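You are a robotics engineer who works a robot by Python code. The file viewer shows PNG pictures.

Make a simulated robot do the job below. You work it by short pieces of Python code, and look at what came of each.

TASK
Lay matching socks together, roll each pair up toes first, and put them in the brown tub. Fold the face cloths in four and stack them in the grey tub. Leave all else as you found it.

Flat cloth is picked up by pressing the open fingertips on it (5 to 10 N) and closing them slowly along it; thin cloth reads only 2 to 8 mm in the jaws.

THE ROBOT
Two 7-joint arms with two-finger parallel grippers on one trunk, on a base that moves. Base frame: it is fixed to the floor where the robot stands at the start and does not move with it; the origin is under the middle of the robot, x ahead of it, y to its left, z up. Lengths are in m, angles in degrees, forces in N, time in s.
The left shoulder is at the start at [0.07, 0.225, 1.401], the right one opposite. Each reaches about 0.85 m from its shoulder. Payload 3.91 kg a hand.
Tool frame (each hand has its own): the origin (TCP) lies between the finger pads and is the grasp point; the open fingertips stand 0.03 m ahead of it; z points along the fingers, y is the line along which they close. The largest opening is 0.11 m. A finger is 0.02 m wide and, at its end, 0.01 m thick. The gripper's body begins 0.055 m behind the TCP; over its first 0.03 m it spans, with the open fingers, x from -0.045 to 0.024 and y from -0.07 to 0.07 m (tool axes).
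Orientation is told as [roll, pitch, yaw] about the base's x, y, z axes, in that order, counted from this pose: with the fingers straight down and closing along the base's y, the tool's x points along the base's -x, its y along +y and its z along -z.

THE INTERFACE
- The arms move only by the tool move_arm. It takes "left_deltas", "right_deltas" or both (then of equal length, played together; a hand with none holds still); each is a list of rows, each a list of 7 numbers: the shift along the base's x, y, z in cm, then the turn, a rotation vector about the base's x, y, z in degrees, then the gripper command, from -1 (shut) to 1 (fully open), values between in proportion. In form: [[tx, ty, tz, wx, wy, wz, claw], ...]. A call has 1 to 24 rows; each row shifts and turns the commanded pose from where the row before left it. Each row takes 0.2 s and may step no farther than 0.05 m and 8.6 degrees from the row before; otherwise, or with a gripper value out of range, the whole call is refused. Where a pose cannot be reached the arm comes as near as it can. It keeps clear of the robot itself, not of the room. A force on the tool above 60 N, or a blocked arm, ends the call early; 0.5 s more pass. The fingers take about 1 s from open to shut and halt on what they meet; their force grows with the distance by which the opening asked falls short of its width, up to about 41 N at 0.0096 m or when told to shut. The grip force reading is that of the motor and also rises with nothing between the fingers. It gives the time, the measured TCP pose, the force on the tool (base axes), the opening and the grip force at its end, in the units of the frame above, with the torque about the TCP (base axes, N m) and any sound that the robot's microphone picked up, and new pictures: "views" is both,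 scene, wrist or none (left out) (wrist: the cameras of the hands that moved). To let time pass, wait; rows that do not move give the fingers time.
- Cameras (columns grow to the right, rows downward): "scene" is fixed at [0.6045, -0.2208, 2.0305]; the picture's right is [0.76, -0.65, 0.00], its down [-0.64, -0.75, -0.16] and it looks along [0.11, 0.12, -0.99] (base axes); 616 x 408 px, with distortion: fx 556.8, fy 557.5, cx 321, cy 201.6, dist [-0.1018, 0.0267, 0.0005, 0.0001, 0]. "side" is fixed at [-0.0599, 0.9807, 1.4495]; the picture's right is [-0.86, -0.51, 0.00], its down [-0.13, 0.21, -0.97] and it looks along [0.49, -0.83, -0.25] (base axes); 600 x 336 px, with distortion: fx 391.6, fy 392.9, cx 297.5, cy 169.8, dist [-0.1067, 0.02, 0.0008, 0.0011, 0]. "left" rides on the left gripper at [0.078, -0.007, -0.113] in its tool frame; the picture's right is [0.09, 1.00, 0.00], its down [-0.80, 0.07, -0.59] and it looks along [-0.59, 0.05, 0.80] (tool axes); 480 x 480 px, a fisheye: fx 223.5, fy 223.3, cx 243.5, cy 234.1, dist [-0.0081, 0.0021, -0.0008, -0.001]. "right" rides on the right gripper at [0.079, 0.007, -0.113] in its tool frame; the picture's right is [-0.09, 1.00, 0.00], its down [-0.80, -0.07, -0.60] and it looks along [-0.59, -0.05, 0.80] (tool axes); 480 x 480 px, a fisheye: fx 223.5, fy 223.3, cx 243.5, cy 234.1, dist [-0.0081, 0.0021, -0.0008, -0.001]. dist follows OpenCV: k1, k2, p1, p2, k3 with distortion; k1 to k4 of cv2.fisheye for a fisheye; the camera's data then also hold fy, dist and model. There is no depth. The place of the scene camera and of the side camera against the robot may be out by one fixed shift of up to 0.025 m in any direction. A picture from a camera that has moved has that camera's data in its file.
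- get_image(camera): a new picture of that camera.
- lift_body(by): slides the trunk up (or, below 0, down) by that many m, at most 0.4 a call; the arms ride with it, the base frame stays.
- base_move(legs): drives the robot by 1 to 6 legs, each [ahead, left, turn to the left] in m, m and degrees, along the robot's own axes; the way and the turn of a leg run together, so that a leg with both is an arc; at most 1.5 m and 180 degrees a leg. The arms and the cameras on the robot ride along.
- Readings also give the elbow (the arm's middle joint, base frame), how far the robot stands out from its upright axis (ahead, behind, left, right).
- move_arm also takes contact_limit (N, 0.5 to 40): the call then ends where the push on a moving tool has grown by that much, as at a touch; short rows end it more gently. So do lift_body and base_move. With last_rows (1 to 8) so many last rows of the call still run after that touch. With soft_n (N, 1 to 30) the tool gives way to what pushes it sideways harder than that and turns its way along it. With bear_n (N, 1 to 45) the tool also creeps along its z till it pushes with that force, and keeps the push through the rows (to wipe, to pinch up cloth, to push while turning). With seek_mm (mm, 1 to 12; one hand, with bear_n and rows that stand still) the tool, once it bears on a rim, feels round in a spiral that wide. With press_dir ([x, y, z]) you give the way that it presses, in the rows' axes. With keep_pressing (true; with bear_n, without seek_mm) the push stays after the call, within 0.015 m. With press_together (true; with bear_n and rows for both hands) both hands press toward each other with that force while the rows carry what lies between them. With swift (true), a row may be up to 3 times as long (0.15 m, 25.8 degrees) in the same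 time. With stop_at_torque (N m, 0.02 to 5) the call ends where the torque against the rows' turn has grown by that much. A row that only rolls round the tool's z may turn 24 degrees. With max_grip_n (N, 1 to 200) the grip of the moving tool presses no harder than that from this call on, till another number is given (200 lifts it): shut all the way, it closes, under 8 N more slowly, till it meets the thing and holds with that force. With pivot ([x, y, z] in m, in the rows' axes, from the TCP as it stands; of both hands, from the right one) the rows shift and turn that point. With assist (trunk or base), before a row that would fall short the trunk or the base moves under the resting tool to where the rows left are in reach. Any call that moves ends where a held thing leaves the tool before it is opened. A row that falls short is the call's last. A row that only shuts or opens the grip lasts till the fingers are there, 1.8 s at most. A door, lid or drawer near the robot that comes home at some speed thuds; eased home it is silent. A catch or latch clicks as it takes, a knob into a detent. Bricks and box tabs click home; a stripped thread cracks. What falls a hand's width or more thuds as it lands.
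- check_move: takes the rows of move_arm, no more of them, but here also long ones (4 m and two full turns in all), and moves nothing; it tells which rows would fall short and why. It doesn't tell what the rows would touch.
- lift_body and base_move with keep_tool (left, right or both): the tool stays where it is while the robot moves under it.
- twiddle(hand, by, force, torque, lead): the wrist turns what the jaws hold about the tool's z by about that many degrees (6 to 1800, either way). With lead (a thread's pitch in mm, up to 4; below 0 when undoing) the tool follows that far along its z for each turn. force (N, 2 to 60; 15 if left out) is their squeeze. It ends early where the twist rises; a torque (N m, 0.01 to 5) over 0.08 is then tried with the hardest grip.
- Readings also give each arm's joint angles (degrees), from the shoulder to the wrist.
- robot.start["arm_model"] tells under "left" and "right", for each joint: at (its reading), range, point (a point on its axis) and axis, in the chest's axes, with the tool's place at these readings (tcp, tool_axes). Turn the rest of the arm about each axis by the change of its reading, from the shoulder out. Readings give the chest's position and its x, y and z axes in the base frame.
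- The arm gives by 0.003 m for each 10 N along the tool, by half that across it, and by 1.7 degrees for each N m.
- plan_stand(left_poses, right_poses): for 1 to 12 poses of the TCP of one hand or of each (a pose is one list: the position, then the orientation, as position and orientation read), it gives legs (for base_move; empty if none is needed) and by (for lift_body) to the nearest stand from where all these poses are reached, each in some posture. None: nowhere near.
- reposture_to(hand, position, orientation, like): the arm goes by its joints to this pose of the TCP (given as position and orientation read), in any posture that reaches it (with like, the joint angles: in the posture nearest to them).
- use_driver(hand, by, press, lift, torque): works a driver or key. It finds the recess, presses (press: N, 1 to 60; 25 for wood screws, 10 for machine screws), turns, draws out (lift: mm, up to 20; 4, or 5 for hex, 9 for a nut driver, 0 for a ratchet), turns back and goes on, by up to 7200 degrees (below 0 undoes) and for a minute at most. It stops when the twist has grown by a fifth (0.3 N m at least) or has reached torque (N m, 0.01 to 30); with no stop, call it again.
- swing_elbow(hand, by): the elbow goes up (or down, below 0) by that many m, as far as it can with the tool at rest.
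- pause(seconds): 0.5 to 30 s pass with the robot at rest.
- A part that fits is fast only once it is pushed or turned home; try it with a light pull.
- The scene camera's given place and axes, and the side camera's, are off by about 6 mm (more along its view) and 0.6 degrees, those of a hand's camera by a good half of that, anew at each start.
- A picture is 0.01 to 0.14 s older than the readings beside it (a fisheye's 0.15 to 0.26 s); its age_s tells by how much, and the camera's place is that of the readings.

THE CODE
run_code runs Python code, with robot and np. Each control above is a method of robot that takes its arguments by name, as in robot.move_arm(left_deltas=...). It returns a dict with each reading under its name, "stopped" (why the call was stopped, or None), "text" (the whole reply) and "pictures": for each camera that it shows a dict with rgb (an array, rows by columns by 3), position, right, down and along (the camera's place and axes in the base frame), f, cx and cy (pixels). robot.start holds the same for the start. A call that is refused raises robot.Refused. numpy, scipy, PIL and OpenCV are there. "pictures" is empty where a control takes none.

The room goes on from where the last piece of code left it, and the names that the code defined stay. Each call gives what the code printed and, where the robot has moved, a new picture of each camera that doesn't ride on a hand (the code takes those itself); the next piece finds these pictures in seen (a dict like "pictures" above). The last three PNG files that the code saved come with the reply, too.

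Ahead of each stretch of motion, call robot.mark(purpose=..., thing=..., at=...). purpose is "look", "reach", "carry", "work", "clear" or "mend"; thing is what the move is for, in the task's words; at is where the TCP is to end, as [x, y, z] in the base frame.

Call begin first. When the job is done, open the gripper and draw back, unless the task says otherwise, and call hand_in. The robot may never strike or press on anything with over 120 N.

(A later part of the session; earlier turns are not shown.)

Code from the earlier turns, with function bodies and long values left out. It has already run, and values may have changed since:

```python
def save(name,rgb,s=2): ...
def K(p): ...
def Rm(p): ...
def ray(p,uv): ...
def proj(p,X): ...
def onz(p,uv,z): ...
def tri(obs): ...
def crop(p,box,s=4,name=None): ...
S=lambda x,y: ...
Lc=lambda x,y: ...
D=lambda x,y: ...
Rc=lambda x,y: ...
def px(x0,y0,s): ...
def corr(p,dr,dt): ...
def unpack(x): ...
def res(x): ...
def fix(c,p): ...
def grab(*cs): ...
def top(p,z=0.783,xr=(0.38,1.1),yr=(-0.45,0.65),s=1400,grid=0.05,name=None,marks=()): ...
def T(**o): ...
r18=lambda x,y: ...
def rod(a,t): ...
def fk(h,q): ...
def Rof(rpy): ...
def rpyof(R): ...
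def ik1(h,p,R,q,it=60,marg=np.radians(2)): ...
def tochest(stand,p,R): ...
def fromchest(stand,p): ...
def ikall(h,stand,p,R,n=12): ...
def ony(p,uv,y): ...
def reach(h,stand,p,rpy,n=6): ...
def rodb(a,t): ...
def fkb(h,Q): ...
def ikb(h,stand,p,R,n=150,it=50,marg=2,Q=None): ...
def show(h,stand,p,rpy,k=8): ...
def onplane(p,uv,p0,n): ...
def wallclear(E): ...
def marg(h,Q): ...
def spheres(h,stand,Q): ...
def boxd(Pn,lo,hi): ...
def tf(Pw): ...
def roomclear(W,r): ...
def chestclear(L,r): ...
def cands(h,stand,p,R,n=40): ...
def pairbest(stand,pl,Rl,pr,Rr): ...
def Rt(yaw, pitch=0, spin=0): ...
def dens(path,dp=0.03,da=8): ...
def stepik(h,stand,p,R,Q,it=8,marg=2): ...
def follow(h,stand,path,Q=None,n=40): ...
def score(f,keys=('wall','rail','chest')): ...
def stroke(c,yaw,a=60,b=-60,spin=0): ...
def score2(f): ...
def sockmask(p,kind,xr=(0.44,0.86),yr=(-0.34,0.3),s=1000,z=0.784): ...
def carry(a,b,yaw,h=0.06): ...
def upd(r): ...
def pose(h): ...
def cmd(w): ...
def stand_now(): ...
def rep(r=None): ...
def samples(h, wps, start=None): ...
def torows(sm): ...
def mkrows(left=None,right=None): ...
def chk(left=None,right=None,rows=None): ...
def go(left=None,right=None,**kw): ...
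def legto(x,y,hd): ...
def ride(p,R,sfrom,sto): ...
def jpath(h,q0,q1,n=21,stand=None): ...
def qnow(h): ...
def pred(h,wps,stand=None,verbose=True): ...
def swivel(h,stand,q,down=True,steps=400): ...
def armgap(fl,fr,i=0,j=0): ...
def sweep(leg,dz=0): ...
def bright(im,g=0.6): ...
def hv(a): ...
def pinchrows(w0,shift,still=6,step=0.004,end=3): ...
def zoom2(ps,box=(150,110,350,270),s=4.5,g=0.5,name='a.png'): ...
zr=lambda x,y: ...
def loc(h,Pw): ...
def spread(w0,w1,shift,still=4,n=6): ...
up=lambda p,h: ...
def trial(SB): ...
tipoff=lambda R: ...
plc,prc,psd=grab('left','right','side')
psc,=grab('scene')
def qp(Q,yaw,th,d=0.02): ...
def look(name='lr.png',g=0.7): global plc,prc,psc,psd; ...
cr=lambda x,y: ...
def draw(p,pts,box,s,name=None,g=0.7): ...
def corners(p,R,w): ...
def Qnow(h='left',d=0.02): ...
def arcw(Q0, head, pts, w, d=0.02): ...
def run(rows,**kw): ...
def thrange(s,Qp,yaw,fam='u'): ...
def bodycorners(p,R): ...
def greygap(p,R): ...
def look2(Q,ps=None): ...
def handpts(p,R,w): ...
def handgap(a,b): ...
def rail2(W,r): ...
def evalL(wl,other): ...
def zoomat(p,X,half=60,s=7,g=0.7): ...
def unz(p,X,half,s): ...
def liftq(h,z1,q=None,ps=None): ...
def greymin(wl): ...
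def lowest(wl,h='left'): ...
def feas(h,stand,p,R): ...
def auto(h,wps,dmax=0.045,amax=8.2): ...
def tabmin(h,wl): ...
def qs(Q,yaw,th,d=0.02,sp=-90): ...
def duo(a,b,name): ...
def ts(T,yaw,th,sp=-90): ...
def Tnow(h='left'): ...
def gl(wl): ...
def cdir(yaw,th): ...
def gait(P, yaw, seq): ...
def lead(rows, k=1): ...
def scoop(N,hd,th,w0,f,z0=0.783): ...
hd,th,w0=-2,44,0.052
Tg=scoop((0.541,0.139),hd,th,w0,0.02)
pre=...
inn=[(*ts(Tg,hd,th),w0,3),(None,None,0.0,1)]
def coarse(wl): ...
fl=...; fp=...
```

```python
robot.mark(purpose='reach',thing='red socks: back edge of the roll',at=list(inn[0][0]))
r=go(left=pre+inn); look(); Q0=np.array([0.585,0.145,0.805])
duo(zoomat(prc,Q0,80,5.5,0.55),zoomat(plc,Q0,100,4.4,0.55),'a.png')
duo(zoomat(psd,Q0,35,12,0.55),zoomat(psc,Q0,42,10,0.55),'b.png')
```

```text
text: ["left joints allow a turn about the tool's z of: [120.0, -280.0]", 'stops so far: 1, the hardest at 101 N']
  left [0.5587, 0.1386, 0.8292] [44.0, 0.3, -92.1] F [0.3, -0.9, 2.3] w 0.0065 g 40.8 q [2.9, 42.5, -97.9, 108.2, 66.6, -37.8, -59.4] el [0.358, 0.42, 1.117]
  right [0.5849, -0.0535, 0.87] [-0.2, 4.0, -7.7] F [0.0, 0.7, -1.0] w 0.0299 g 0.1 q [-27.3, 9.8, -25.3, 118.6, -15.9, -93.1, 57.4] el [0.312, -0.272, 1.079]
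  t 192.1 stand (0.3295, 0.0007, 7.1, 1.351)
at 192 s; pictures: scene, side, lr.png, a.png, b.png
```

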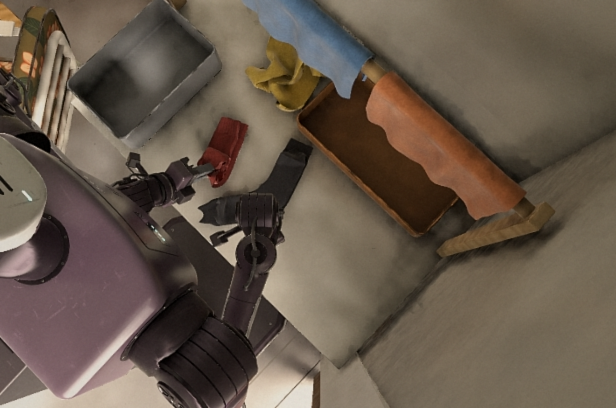

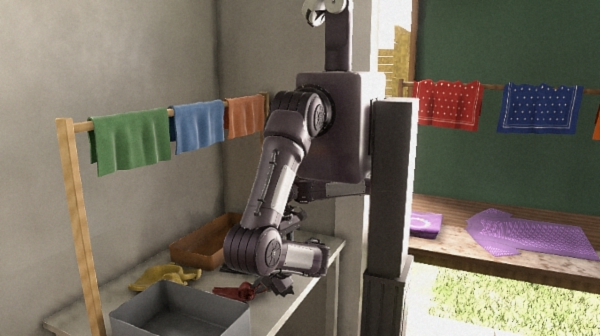

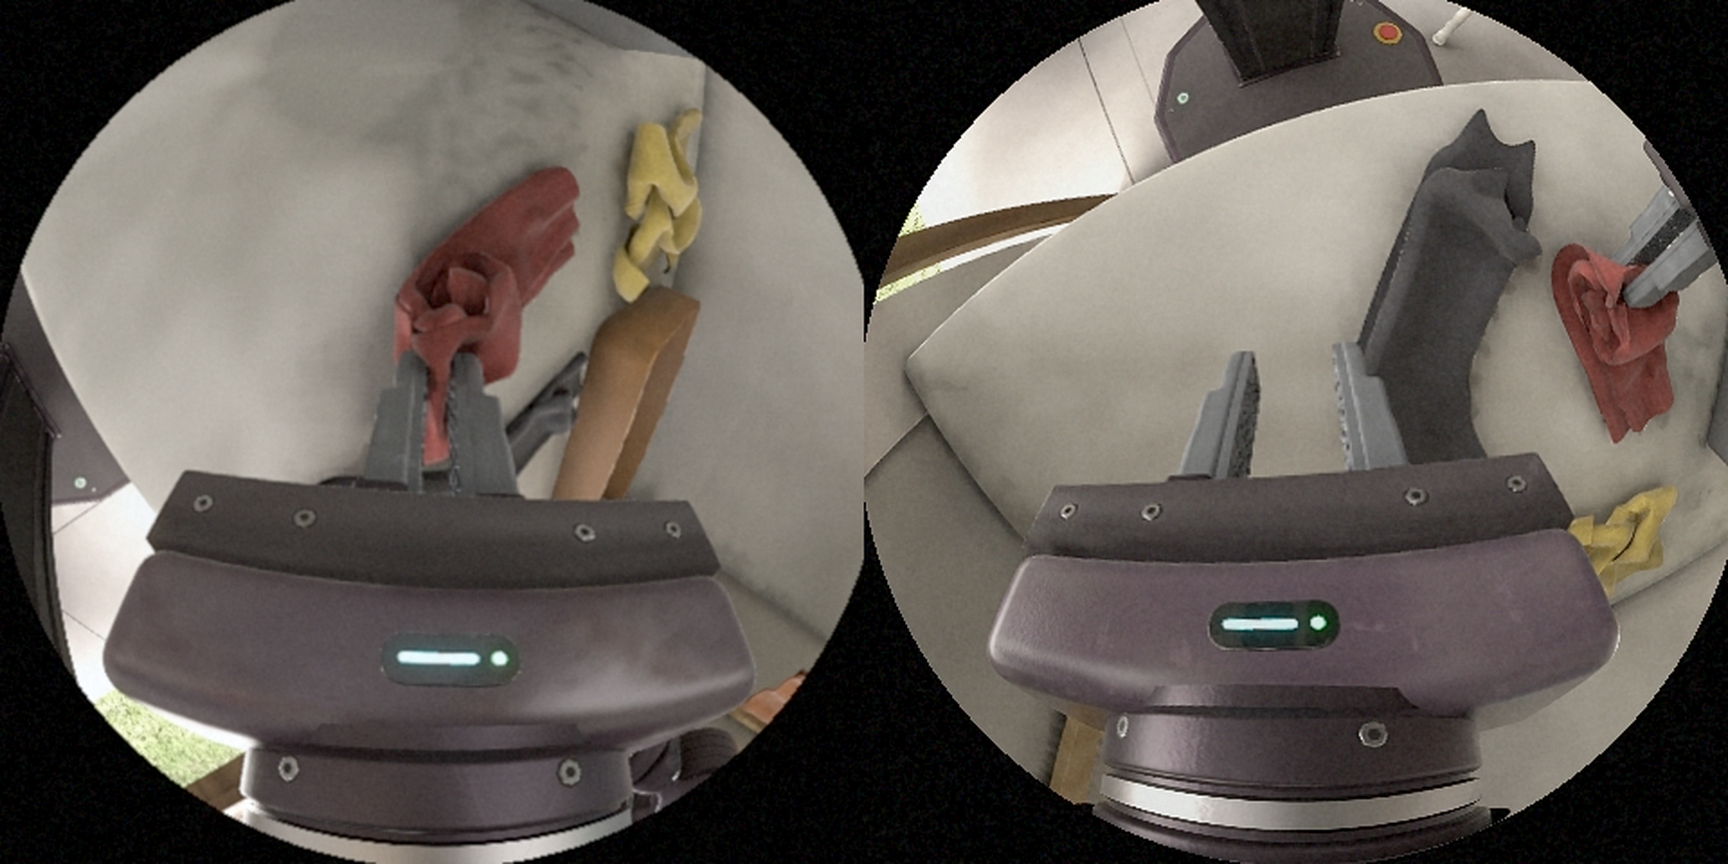

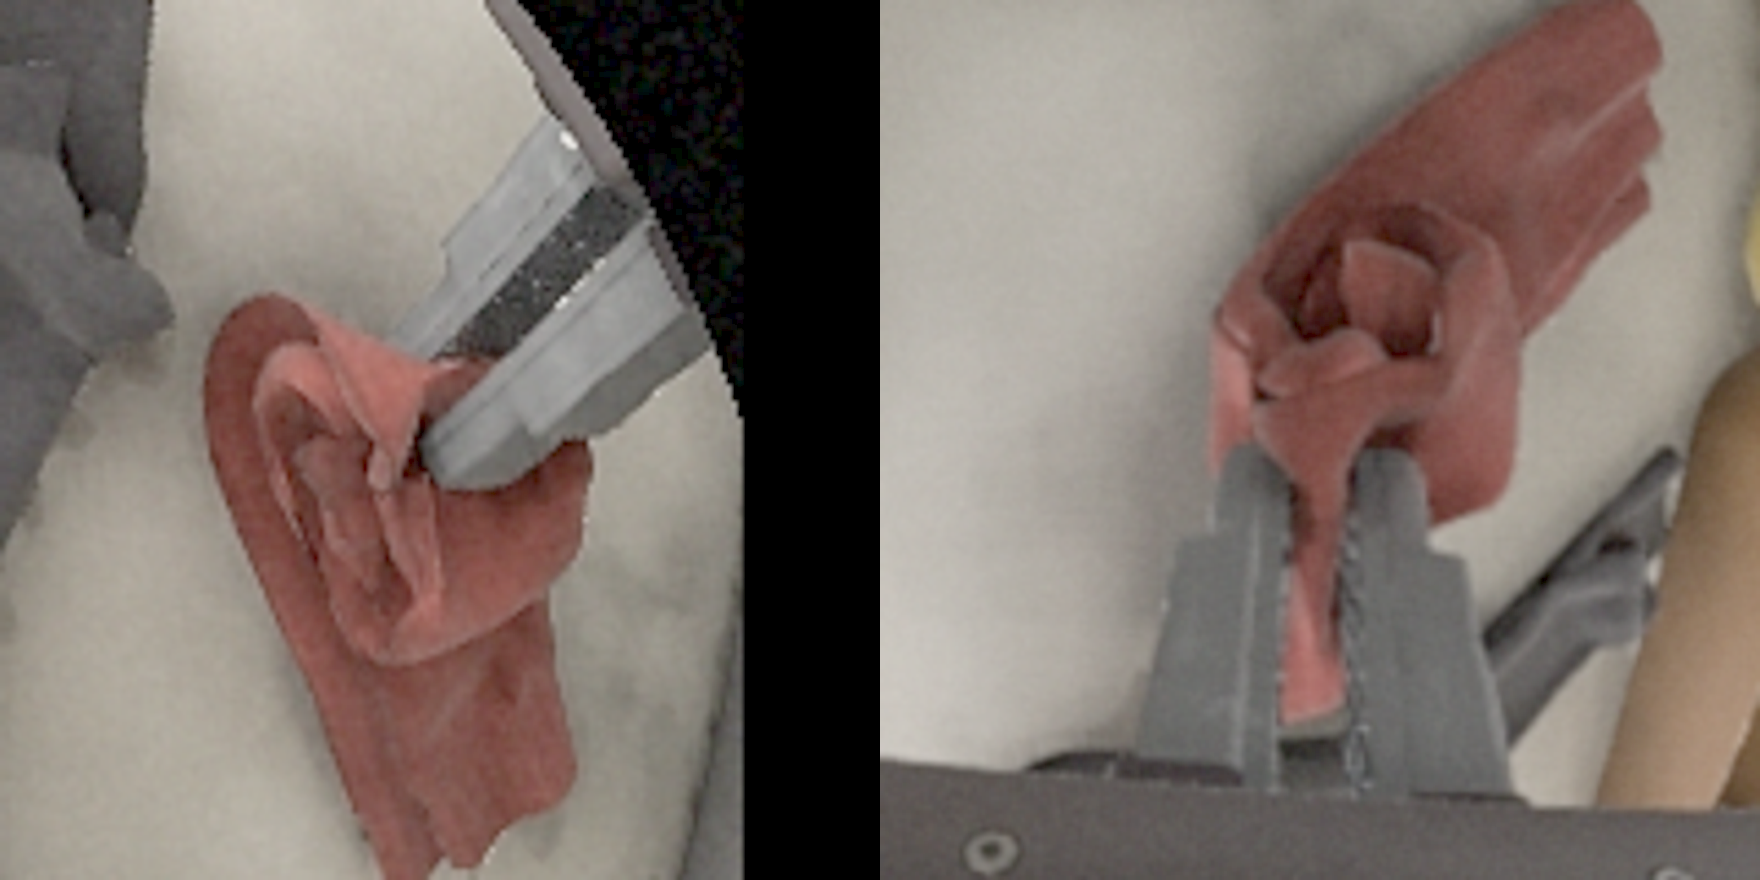

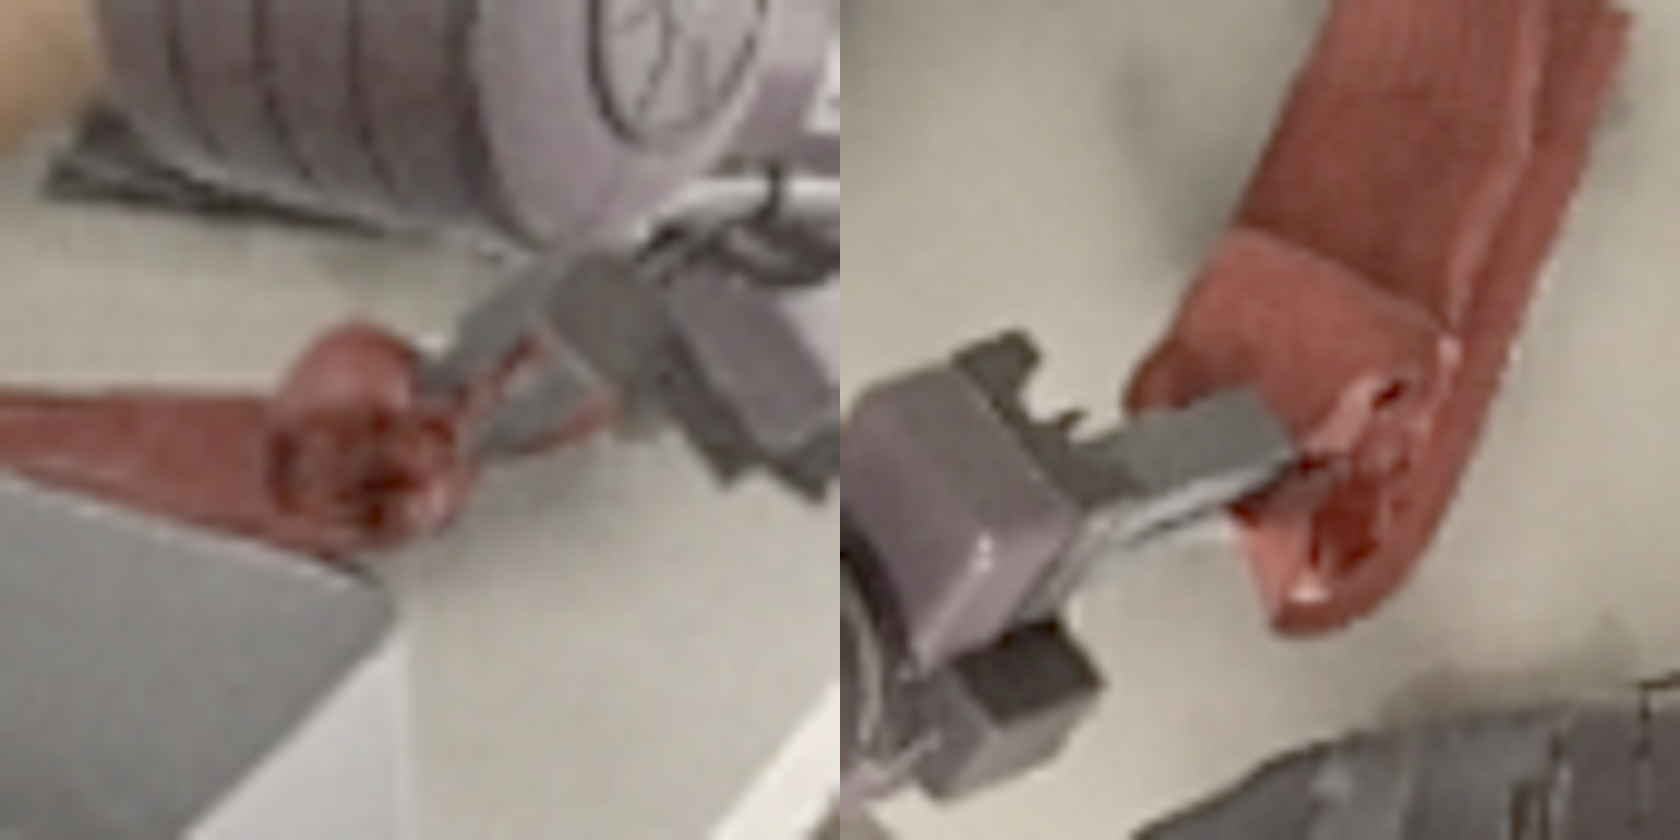

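```python
Tg=Tnow(); print(Tg)
for y1,y2,y3,pe in((0,18,40,-44),(-6,12,38,-44),(-10,5,35,-46)):
    fp=auto('left',[(*ts(Tg+[0.004,0.003,0.026],y1,14),0.0,4),(*ts(Tg+[0.020,0.010,0.040],y2,-20),0.0,5),(*ts(Tg+[0.046,0.021,0.036],y3,pe),0.0,4),(*ts(Tg+[0.068,0.029,0.013],y3+3,pe),0.0,3)])
    fl=pred('left',fp); print(gl(fp)[-8:],min(rail2(W_,fl['r']) for W_ in fl['W']).round(3)); chk(left=fp)
```

```text
[0.5795 0.1379 0.8076]
pred left err 0.0421 [   3.  -19.   18.   80.   -5. -113.  -61.] el [0.42 0.15 1.07] {'wall': 0.469, 'rail': 0.123, 'postL': 0.205, 'back': 0.254, 'grey': 0.018, 'brown': 0.102, 'chest': -0.03}
[0.094, 0.079, 0.065, 0.052, 0.039, 0.031, 0.023, 0.016] 0.136
check: left hand would fall short: row 11, 12, 13 (row 11: the arm would meet the robot's body; short by 0.009 m and 7.0 degrees; another posture of the arm reaches the last pose; with assist the robot looks for a place from which the rows are in reach)
pred left err 0.0439 [   3.  -18.   17.   80.   -5. -113.  -61.] el [0.42 0.15 1.07] {'wall': 0.468, 'rail': 0.124, 'postL': 0.208, 'back': 0.251, 'grey': 0.018, 'brown': 0.098, 'chest': -0.027}
[0.084, 0.072, 0.06, 0.049, 0.04, 0.032, 0.024, 0.016] 0.137
check: left hand would fall short: row 11, 12, 13, 14 (row 11: joint 6 at its end (1 is at the shoulder); short by 0.007 m and 6.0 degrees; another posture of the arm reaches the last pose; with assist the robot looks for a place from which the rows are in reach)
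pred left err 0.0516 [   4.  -17.   16.   77.   -4. -113.  -63.] el [0.42 0.16 1.07] {'wall': 0.467, 'rail': 0.125, 'postL': 0.212, 'back': 0.245, 'grey': 0.014, 'brown': 0.092, 'chest': -0.023}
[0.087, 0.073, 0.059, 0.047, 0.036, 0.028, 0.02, 0.012] 0.138
check: left hand would fall short: row 11, 12, 13, 14 (row 11: joint 6 at its end (1 is at the shoulder); short by 0.01 m and 8.0 degrees; another posture of the arm reaches the last pose; with assist the robot looks for a place from which the rows are in reach)
at 192 s; pictures: scene, side
```

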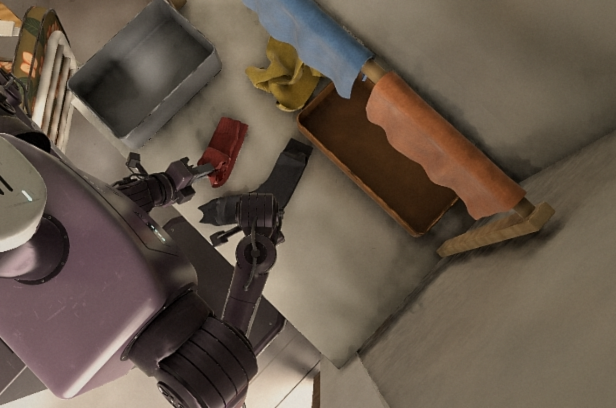

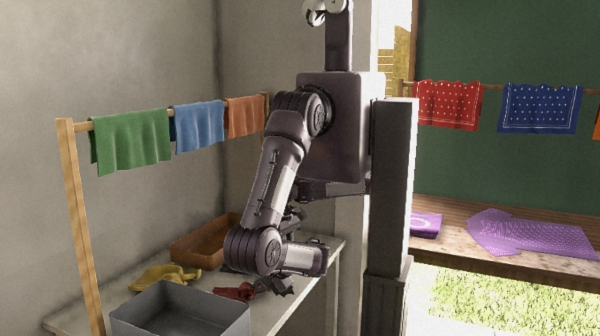

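```python
def flipw(y1,y2,y3,pe,p1=14,p2=-20):
    return auto('left',[(*ts(Tg+[0.004,0.003,0.026],y1,p1),0.0,4),(*ts(Tg+[0.020,0.010,0.040],y2,p2),0.0,5),(*ts(Tg+[0.046,0.021,0.036],y3,pe),0.0,4),(*ts(Tg+[0.068,0.029,0.013],y3+3,pe),0.0,3)])
for a in((-14,-4,30,-42),(-20,-10,30,-42)):
    fp=flipw(*a); fl=pred('left',fp); print(gl(fp)[-4:]); chk(left=fp)
sw=swivel('left',stand_now(),qnow('left')[0] if qnow('left').ndim>1 else qnow('left'),down=False); print(sw[::4].round(2))
for k in (8,16,24):
    if k<len(sw):
        fp=flipw(0,16,36,-42); sm=samples('left',fp); f=follow('left',stand_now(),[(s[0],s[1]) for s in sm],Q=np.radians(sw[k,:7])[None]); print(k,sw[k,9].round(3),f['err'],np.degrees(f['Q'][-1][0]).round(),{k_:float(round(v[0],3)) for k_,v in f['rc'].items()},gl(fp)[-3:])
```

```text
pred left err 0.0446 [   2.  -15.   11.   80.   -4. -113.  -65.] el [0.41 0.16 1.06] {'wall': 0.462, 'rail': 0.125, 'postL': 0.224, 'back': 0.246, 'grey': 0.024, 'brown': 0.085, 'chest': -0.027}
[0.046, 0.038, 0.03, 0.022]
check: every row is in reach
pred left err 0.0000 [ 58.  25. -96.  60. -81.  21.  56.] el [0.59 0.37 1.2 ] {'wall': 0.453, 'rail': 0.034, 'postL': 0.147, 'back': 0.193, 'grey': 0.031, 'brown': 0.089, 'chest': 0.071}
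[0.046, 0.038, 0.03, 0.022]
check: every row is in reach
[[   2.9    42.5   -97.9   108.2    66.6   -37.8   -59.4     0.36    0.42    1.12]
 [   6.79   42.19 -102.66  107.9    68.52  -39.52  -57.78    0.37    0.42    1.12]
 [  10.64   41.65 -107.41  107.59   70.43  -41.31  -56.17    0.39    0.42    1.12]
 [  14.43   40.86 -112.14  107.27   72.35  -43.17  -54.54    0.4     0.42    1.12]
 [  18.15   39.83 -116.84  106.94   74.28  -45.12  -52.9     0.42    0.42    1.12]
 [  21.78   38.56 -121.5   106.6    76.23  -47.15  -51.24    0.43    0.42    1.12]
 [  25.29   37.03 -126.1   106.24   78.21  -49.29  -49.55    0.45    0.41    1.12]
 [  28.66   35.24 -130.63  105.87   80.22  -51.54  -47.83    0.46    0.41    1.12]
 [  31.86   33.19 -135.07  105.49   82.27  -53.9   -46.07    0.48    0.4     1.12]]
8 1.117 [0.0403] [   2.  -18.   16.   81.   -6. -113.  -61.] {'wall': 0.469, 'rail': 0.124, 'postL': 0.214, 'back': 0.251, 'grey': 0.022, 'brown': 0.095, 'chest': -0.025} [0.036, 0.028, 0.02]
16 1.119 [0.0404] [   2.  -18.   15.   81.   -6. -113.  -61.] {'wall': 0.469, 'rail': 0.124, 'postL': 0.214, 'back': 0.251, 'grey': 0.023, 'brown': 0.095, 'chest': -0.025} [0.036, 0.028, 0.02]
24 1.121 [0.0404] [   2.  -18.   15.   81.   -6. -113.  -61.] {'wall': 0.469, 'rail': 0.124, 'postL': 0.214, 'back': 0.251, 'grey': 0.023, 'brown': 0.095, 'chest': -0.033} [0.036, 0.028, 0.02]
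at 192 s; pictures: scene, side
```

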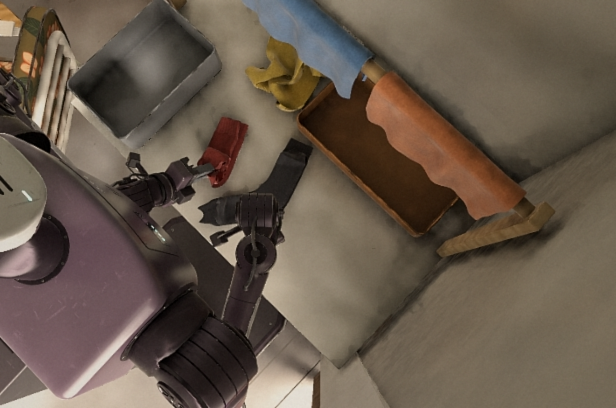

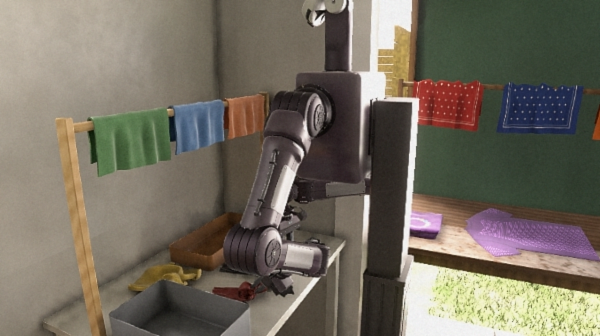

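```python
def tl(T,lean,th,close): return ts(T,lean,th,sp=-90+close-lean)
fp=auto('left',[(*tl(Tg+[0.004,0.003,0.026],-20,14,2),0.0,4),(*tl(Tg+[0.020,0.010,0.040],-10,-20,18),0.0,5),(*tl(Tg+[0.046,0.021,0.036],30,-42,36),0.0,4),(*tl(Tg+[0.066,0.028,0.016],33,-42,40),0.0,3)])
fl=pred('left',fp); print(gl(fp)); r=chk(left=fp); assert 'every row' in r['text'] and fl['err'][0]<0.005 and min(gl(fp))>0.018
robot.mark(purpose='work',thing='red socks: roll up, third turn',at=list(fp[-1][0]))
r=go(left=fp); look(); Q0=np.array([0.635,0.165,0.805])
duo(zoomat(prc,Q0,80,5.5,0.55),zoomat(plc,Q0,100,4.4,0.55),'a.png')
duo(zoomat(psd,Q0,35,12,0.55),zoomat(psc,Q0,42,10,0.55),'b.png')
```

```text
pred left err 0.0443 [   2.  -16.   12.   80.   -7. -113.  -56.] el [0.41 0.16 1.06] {'wall': 0.457, 'rail': 0.126, 'postL': 0.228, 'back': 0.248, 'grey': 0.033, 'brown': 0.09, 'chest': -0.021}
[0.054, 0.057, 0.064, 0.073, 0.082, 0.095, 0.106, 0.111, 0.116, 0.12, 0.103, 0.086, 0.069, 0.053, 0.046, 0.04, 0.033]
check: every row is in reach
Traceback (most recent call last):
  File "code123", line 3, in <module>
    fl=pred('left',fp); print(gl(fp)); r=chk(left=fp); assert 'every row' in r['text'] and fl['err'][0]<0.005 and min(gl(fp))>0.018
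                                                              ^^^^^^^^^^^^^^^^^^^^^^^^^^^^^^^^^^^^^^^^^^^^^^^^^^^^^^^^^^^^^^^^^^^^^
AssertionError
at 192 s; pictures: scene, side
```

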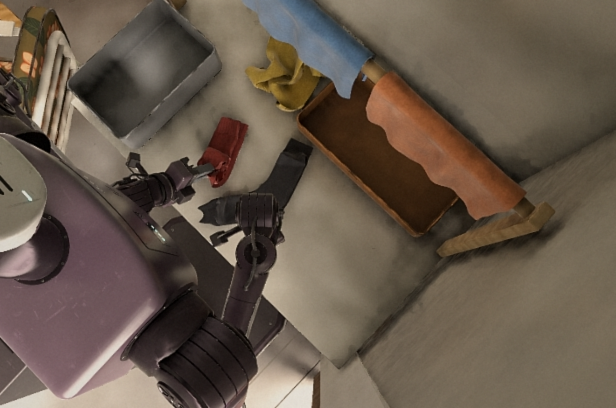

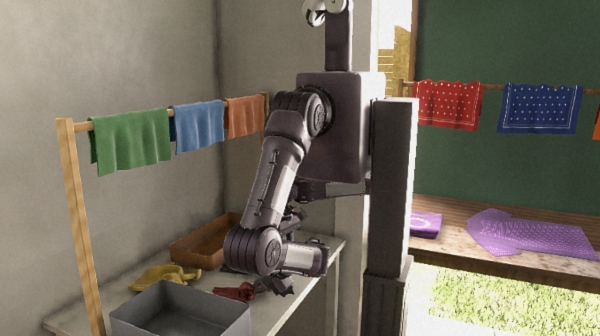

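```python
fp=auto('left',[(*tl(Tg+[0.004,0.003,0.026],-28,16,0),0.0,4),(*tl(Tg+[0.020,0.010,0.040],-5,-20,14),0.0,5),(*tl(Tg+[0.046,0.021,0.036],30,-42,36),0.0,4),(*tl(Tg+[0.066,0.028,0.016],33,-42,40),0.0,3)])
fl=pred('left',fp); r=chk(left=fp); assert 'every row' in r['text'] and min(gl(fp))>0.018
robot.mark(purpose='work',thing='red socks: roll up, third turn',at=list(fp[-1][0]))
r=go(left=fp); look(); Q0=np.array([0.635,0.165,0.805])
duo(zoomat(prc,Q0,80,5.5,0.55),zoomat(plc,Q0,100,4.4,0.55),'a.png')
duo(zoomat(psd,Q0,35,12,0.55),zoomat(psc,Q0,42,10,0.55),'b.png')
```

```text
pred left err 0.0000 [ 58.  26. -95.  61. -81.  20.  64.] el [0.59 0.37 1.2 ] {'wall': 0.462, 'rail': 0.036, 'postL': 0.149, 'back': 0.195, 'grey': 0.042, 'brown': 0.094, 'chest': 0.071}
check: every row is in reach
  text: ["left joints allow a turn about the tool's z of: [270.0, -110.0]", 'stops so far: 1, the hardest at 101 N']
  left [0.6624, 0.1767, 0.8457] [-41.6, 4.6, -52.0] F [-1.2, -1.3, 0.4] w 0.0061 g 40.7 q [66.3, 26.1, -111.4, 67.3, -69.2, 30.5, 72.0] el [0.608, 0.376, 1.234]
  right [0.585, -0.0537, 0.8699] [-0.2, 4.0, -7.7] F [-1.1, 0.3, -0.2] w 0.0299 g 0.1 q [-27.4, 10.2, -25.5, 118.8, -15.8, -92.9, 57.6] el [0.311, -0.273, 1.08]
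  t 196.3 stand (0.3295, 0.0007, 7.1, 1.3516)
at 196 s; pictures: scene, side, lr.png, a.png, b.png
```

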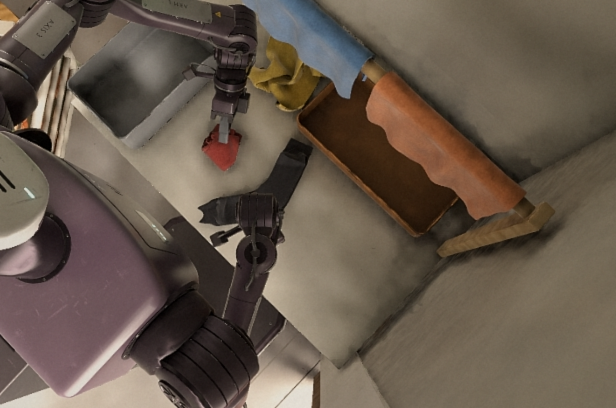

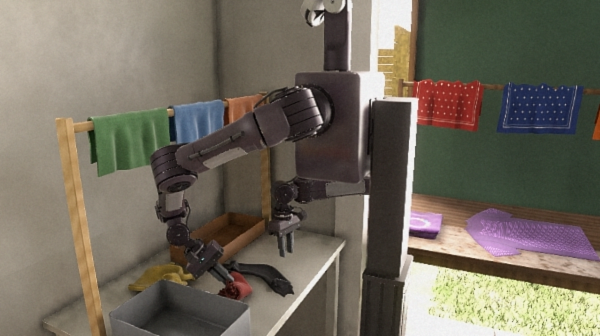

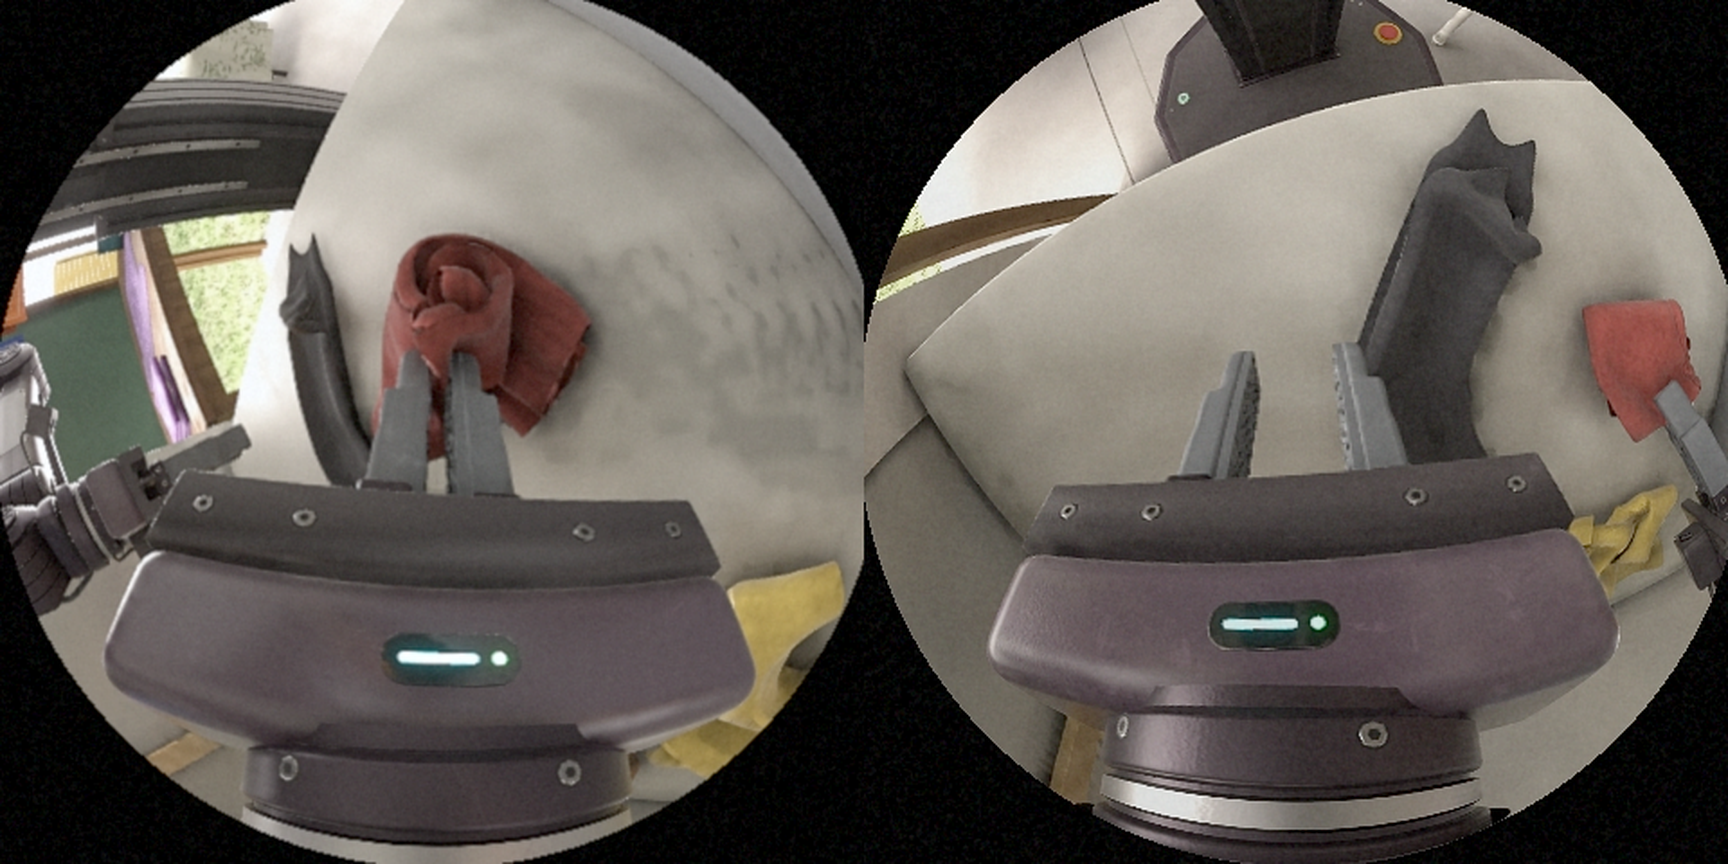

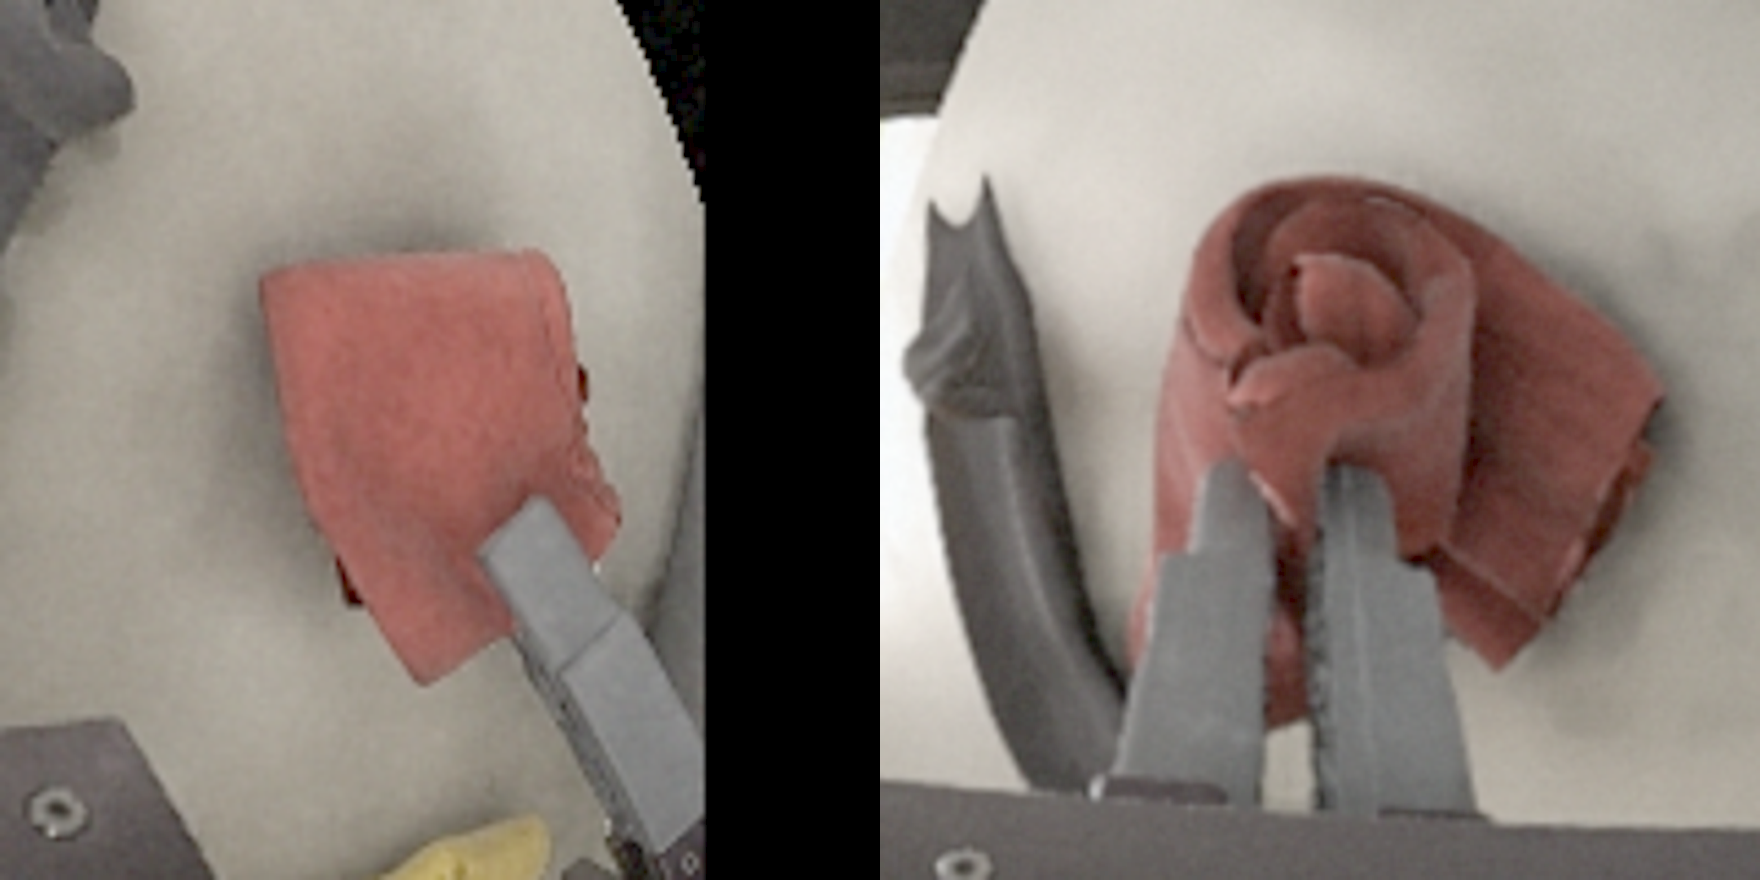

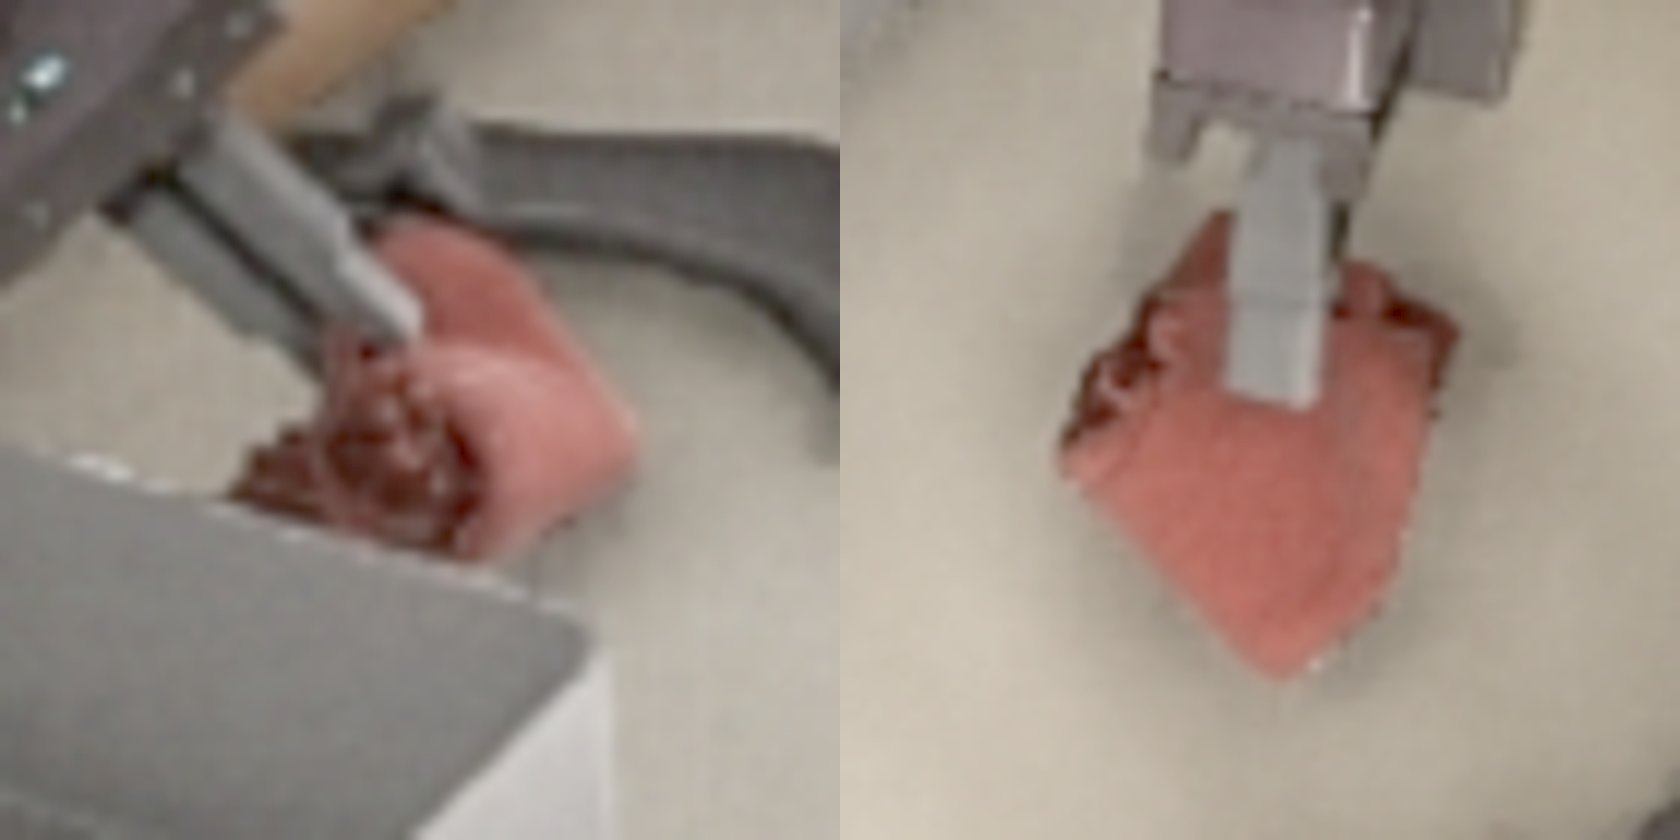

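```python
Te=Tnow()+0.012*hv(15)+[0,0,-0.010]; print(Te)
def gait2(P,seq): return [(*tl(np.array(P)+w_/2*cdir(c_,t_),l_,t_,c_),w_,n_) for l_,c_,t_,w_,n_ in seq]
P=Te-0.003*cdir(36,-44)
wl=auto('left',[(*tl(Te,30,-44,37),0.0,3)]+gait2(P,[(28,34,-37,0.016,1),(25,30,-27,0.028,2),(22,25,-15,0.05,2),(20,20,-5,0.066,2)])+[(*ts(P+0.022*hv(20)+[0,0,0.042],15,5),0.07,3)])
fl=pred('left',wl); print(gl(wl)); print([round(float(corners(*s)[:,2].min()),3) for s in samples('left',wl)]); r=chk(left=wl); assert 'every row' in r['text'] and min(gl(wl))>0.015
r=run({'left':lead(mkrows(left=wl)['left'])}); look(); Q0=np.array([0.645,0.16,0.80])
duo(zoomat(prc,Q0,80,5.5,0.55),zoomat(plc,Q0,100,4.4,0.55),'a.png')
duo(zoomat(psd,Q0,35,12,0.55),zoomat(psc,Q0,42,10,0.55),'b.png')
```

```text
[0.6572 0.169  0.8133]
pred left err 0.0000 [  78.   34. -118.  109.  -59.  -25.   79.] el [0.6  0.42 1.29] {'wall': 0.487, 'rail': 0.024, 'postL': 0.124, 'back': 0.187, 'grey': 0.03, 'brown': 0.081, 'chest': 0.13}
[0.033, 0.029, 0.025, 0.021, 0.029, 0.036, 0.042, 0.049, 0.056, 0.062, 0.068, 0.084, 0.1, 0.115]
[0.816, 0.812, 0.809, 0.806, 0.799, 0.798, 0.798, 0.798, 0.8, 0.804, 0.809, 0.826, 0.841, 0.854]
check: every row is in reach
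  text: ["left joints allow a turn about the tool's z of: [260.0, -100.0]", 'stops so far: 1, the hardest at 101 N']
  left [0.6744, 0.1745, 0.888] [4.8, -0.3, -74.6] F [-0.6, -1.7, 0.6] w 0.0704 g 0.0 q [78.2, 35.2, -117.5, 109.5, -58.7, -25.0, 79.4] el [0.599, 0.419, 1.289]
  right [0.5849, -0.0537, 0.8699] [-0.2, 4.0, -7.7] F [-1.2, 0.0, 0.1] w 0.0299 g 0.1 q [-27.4, 10.0, -25.4, 118.9, -15.9, -93.1, 57.5] el [0.311, -0.273, 1.079]
  t 199.6 stand (0.3295, 0.0007, 7.1, 1.3507)
at 200 s; pictures: scene, side, lr.png, a.png, b.png
```

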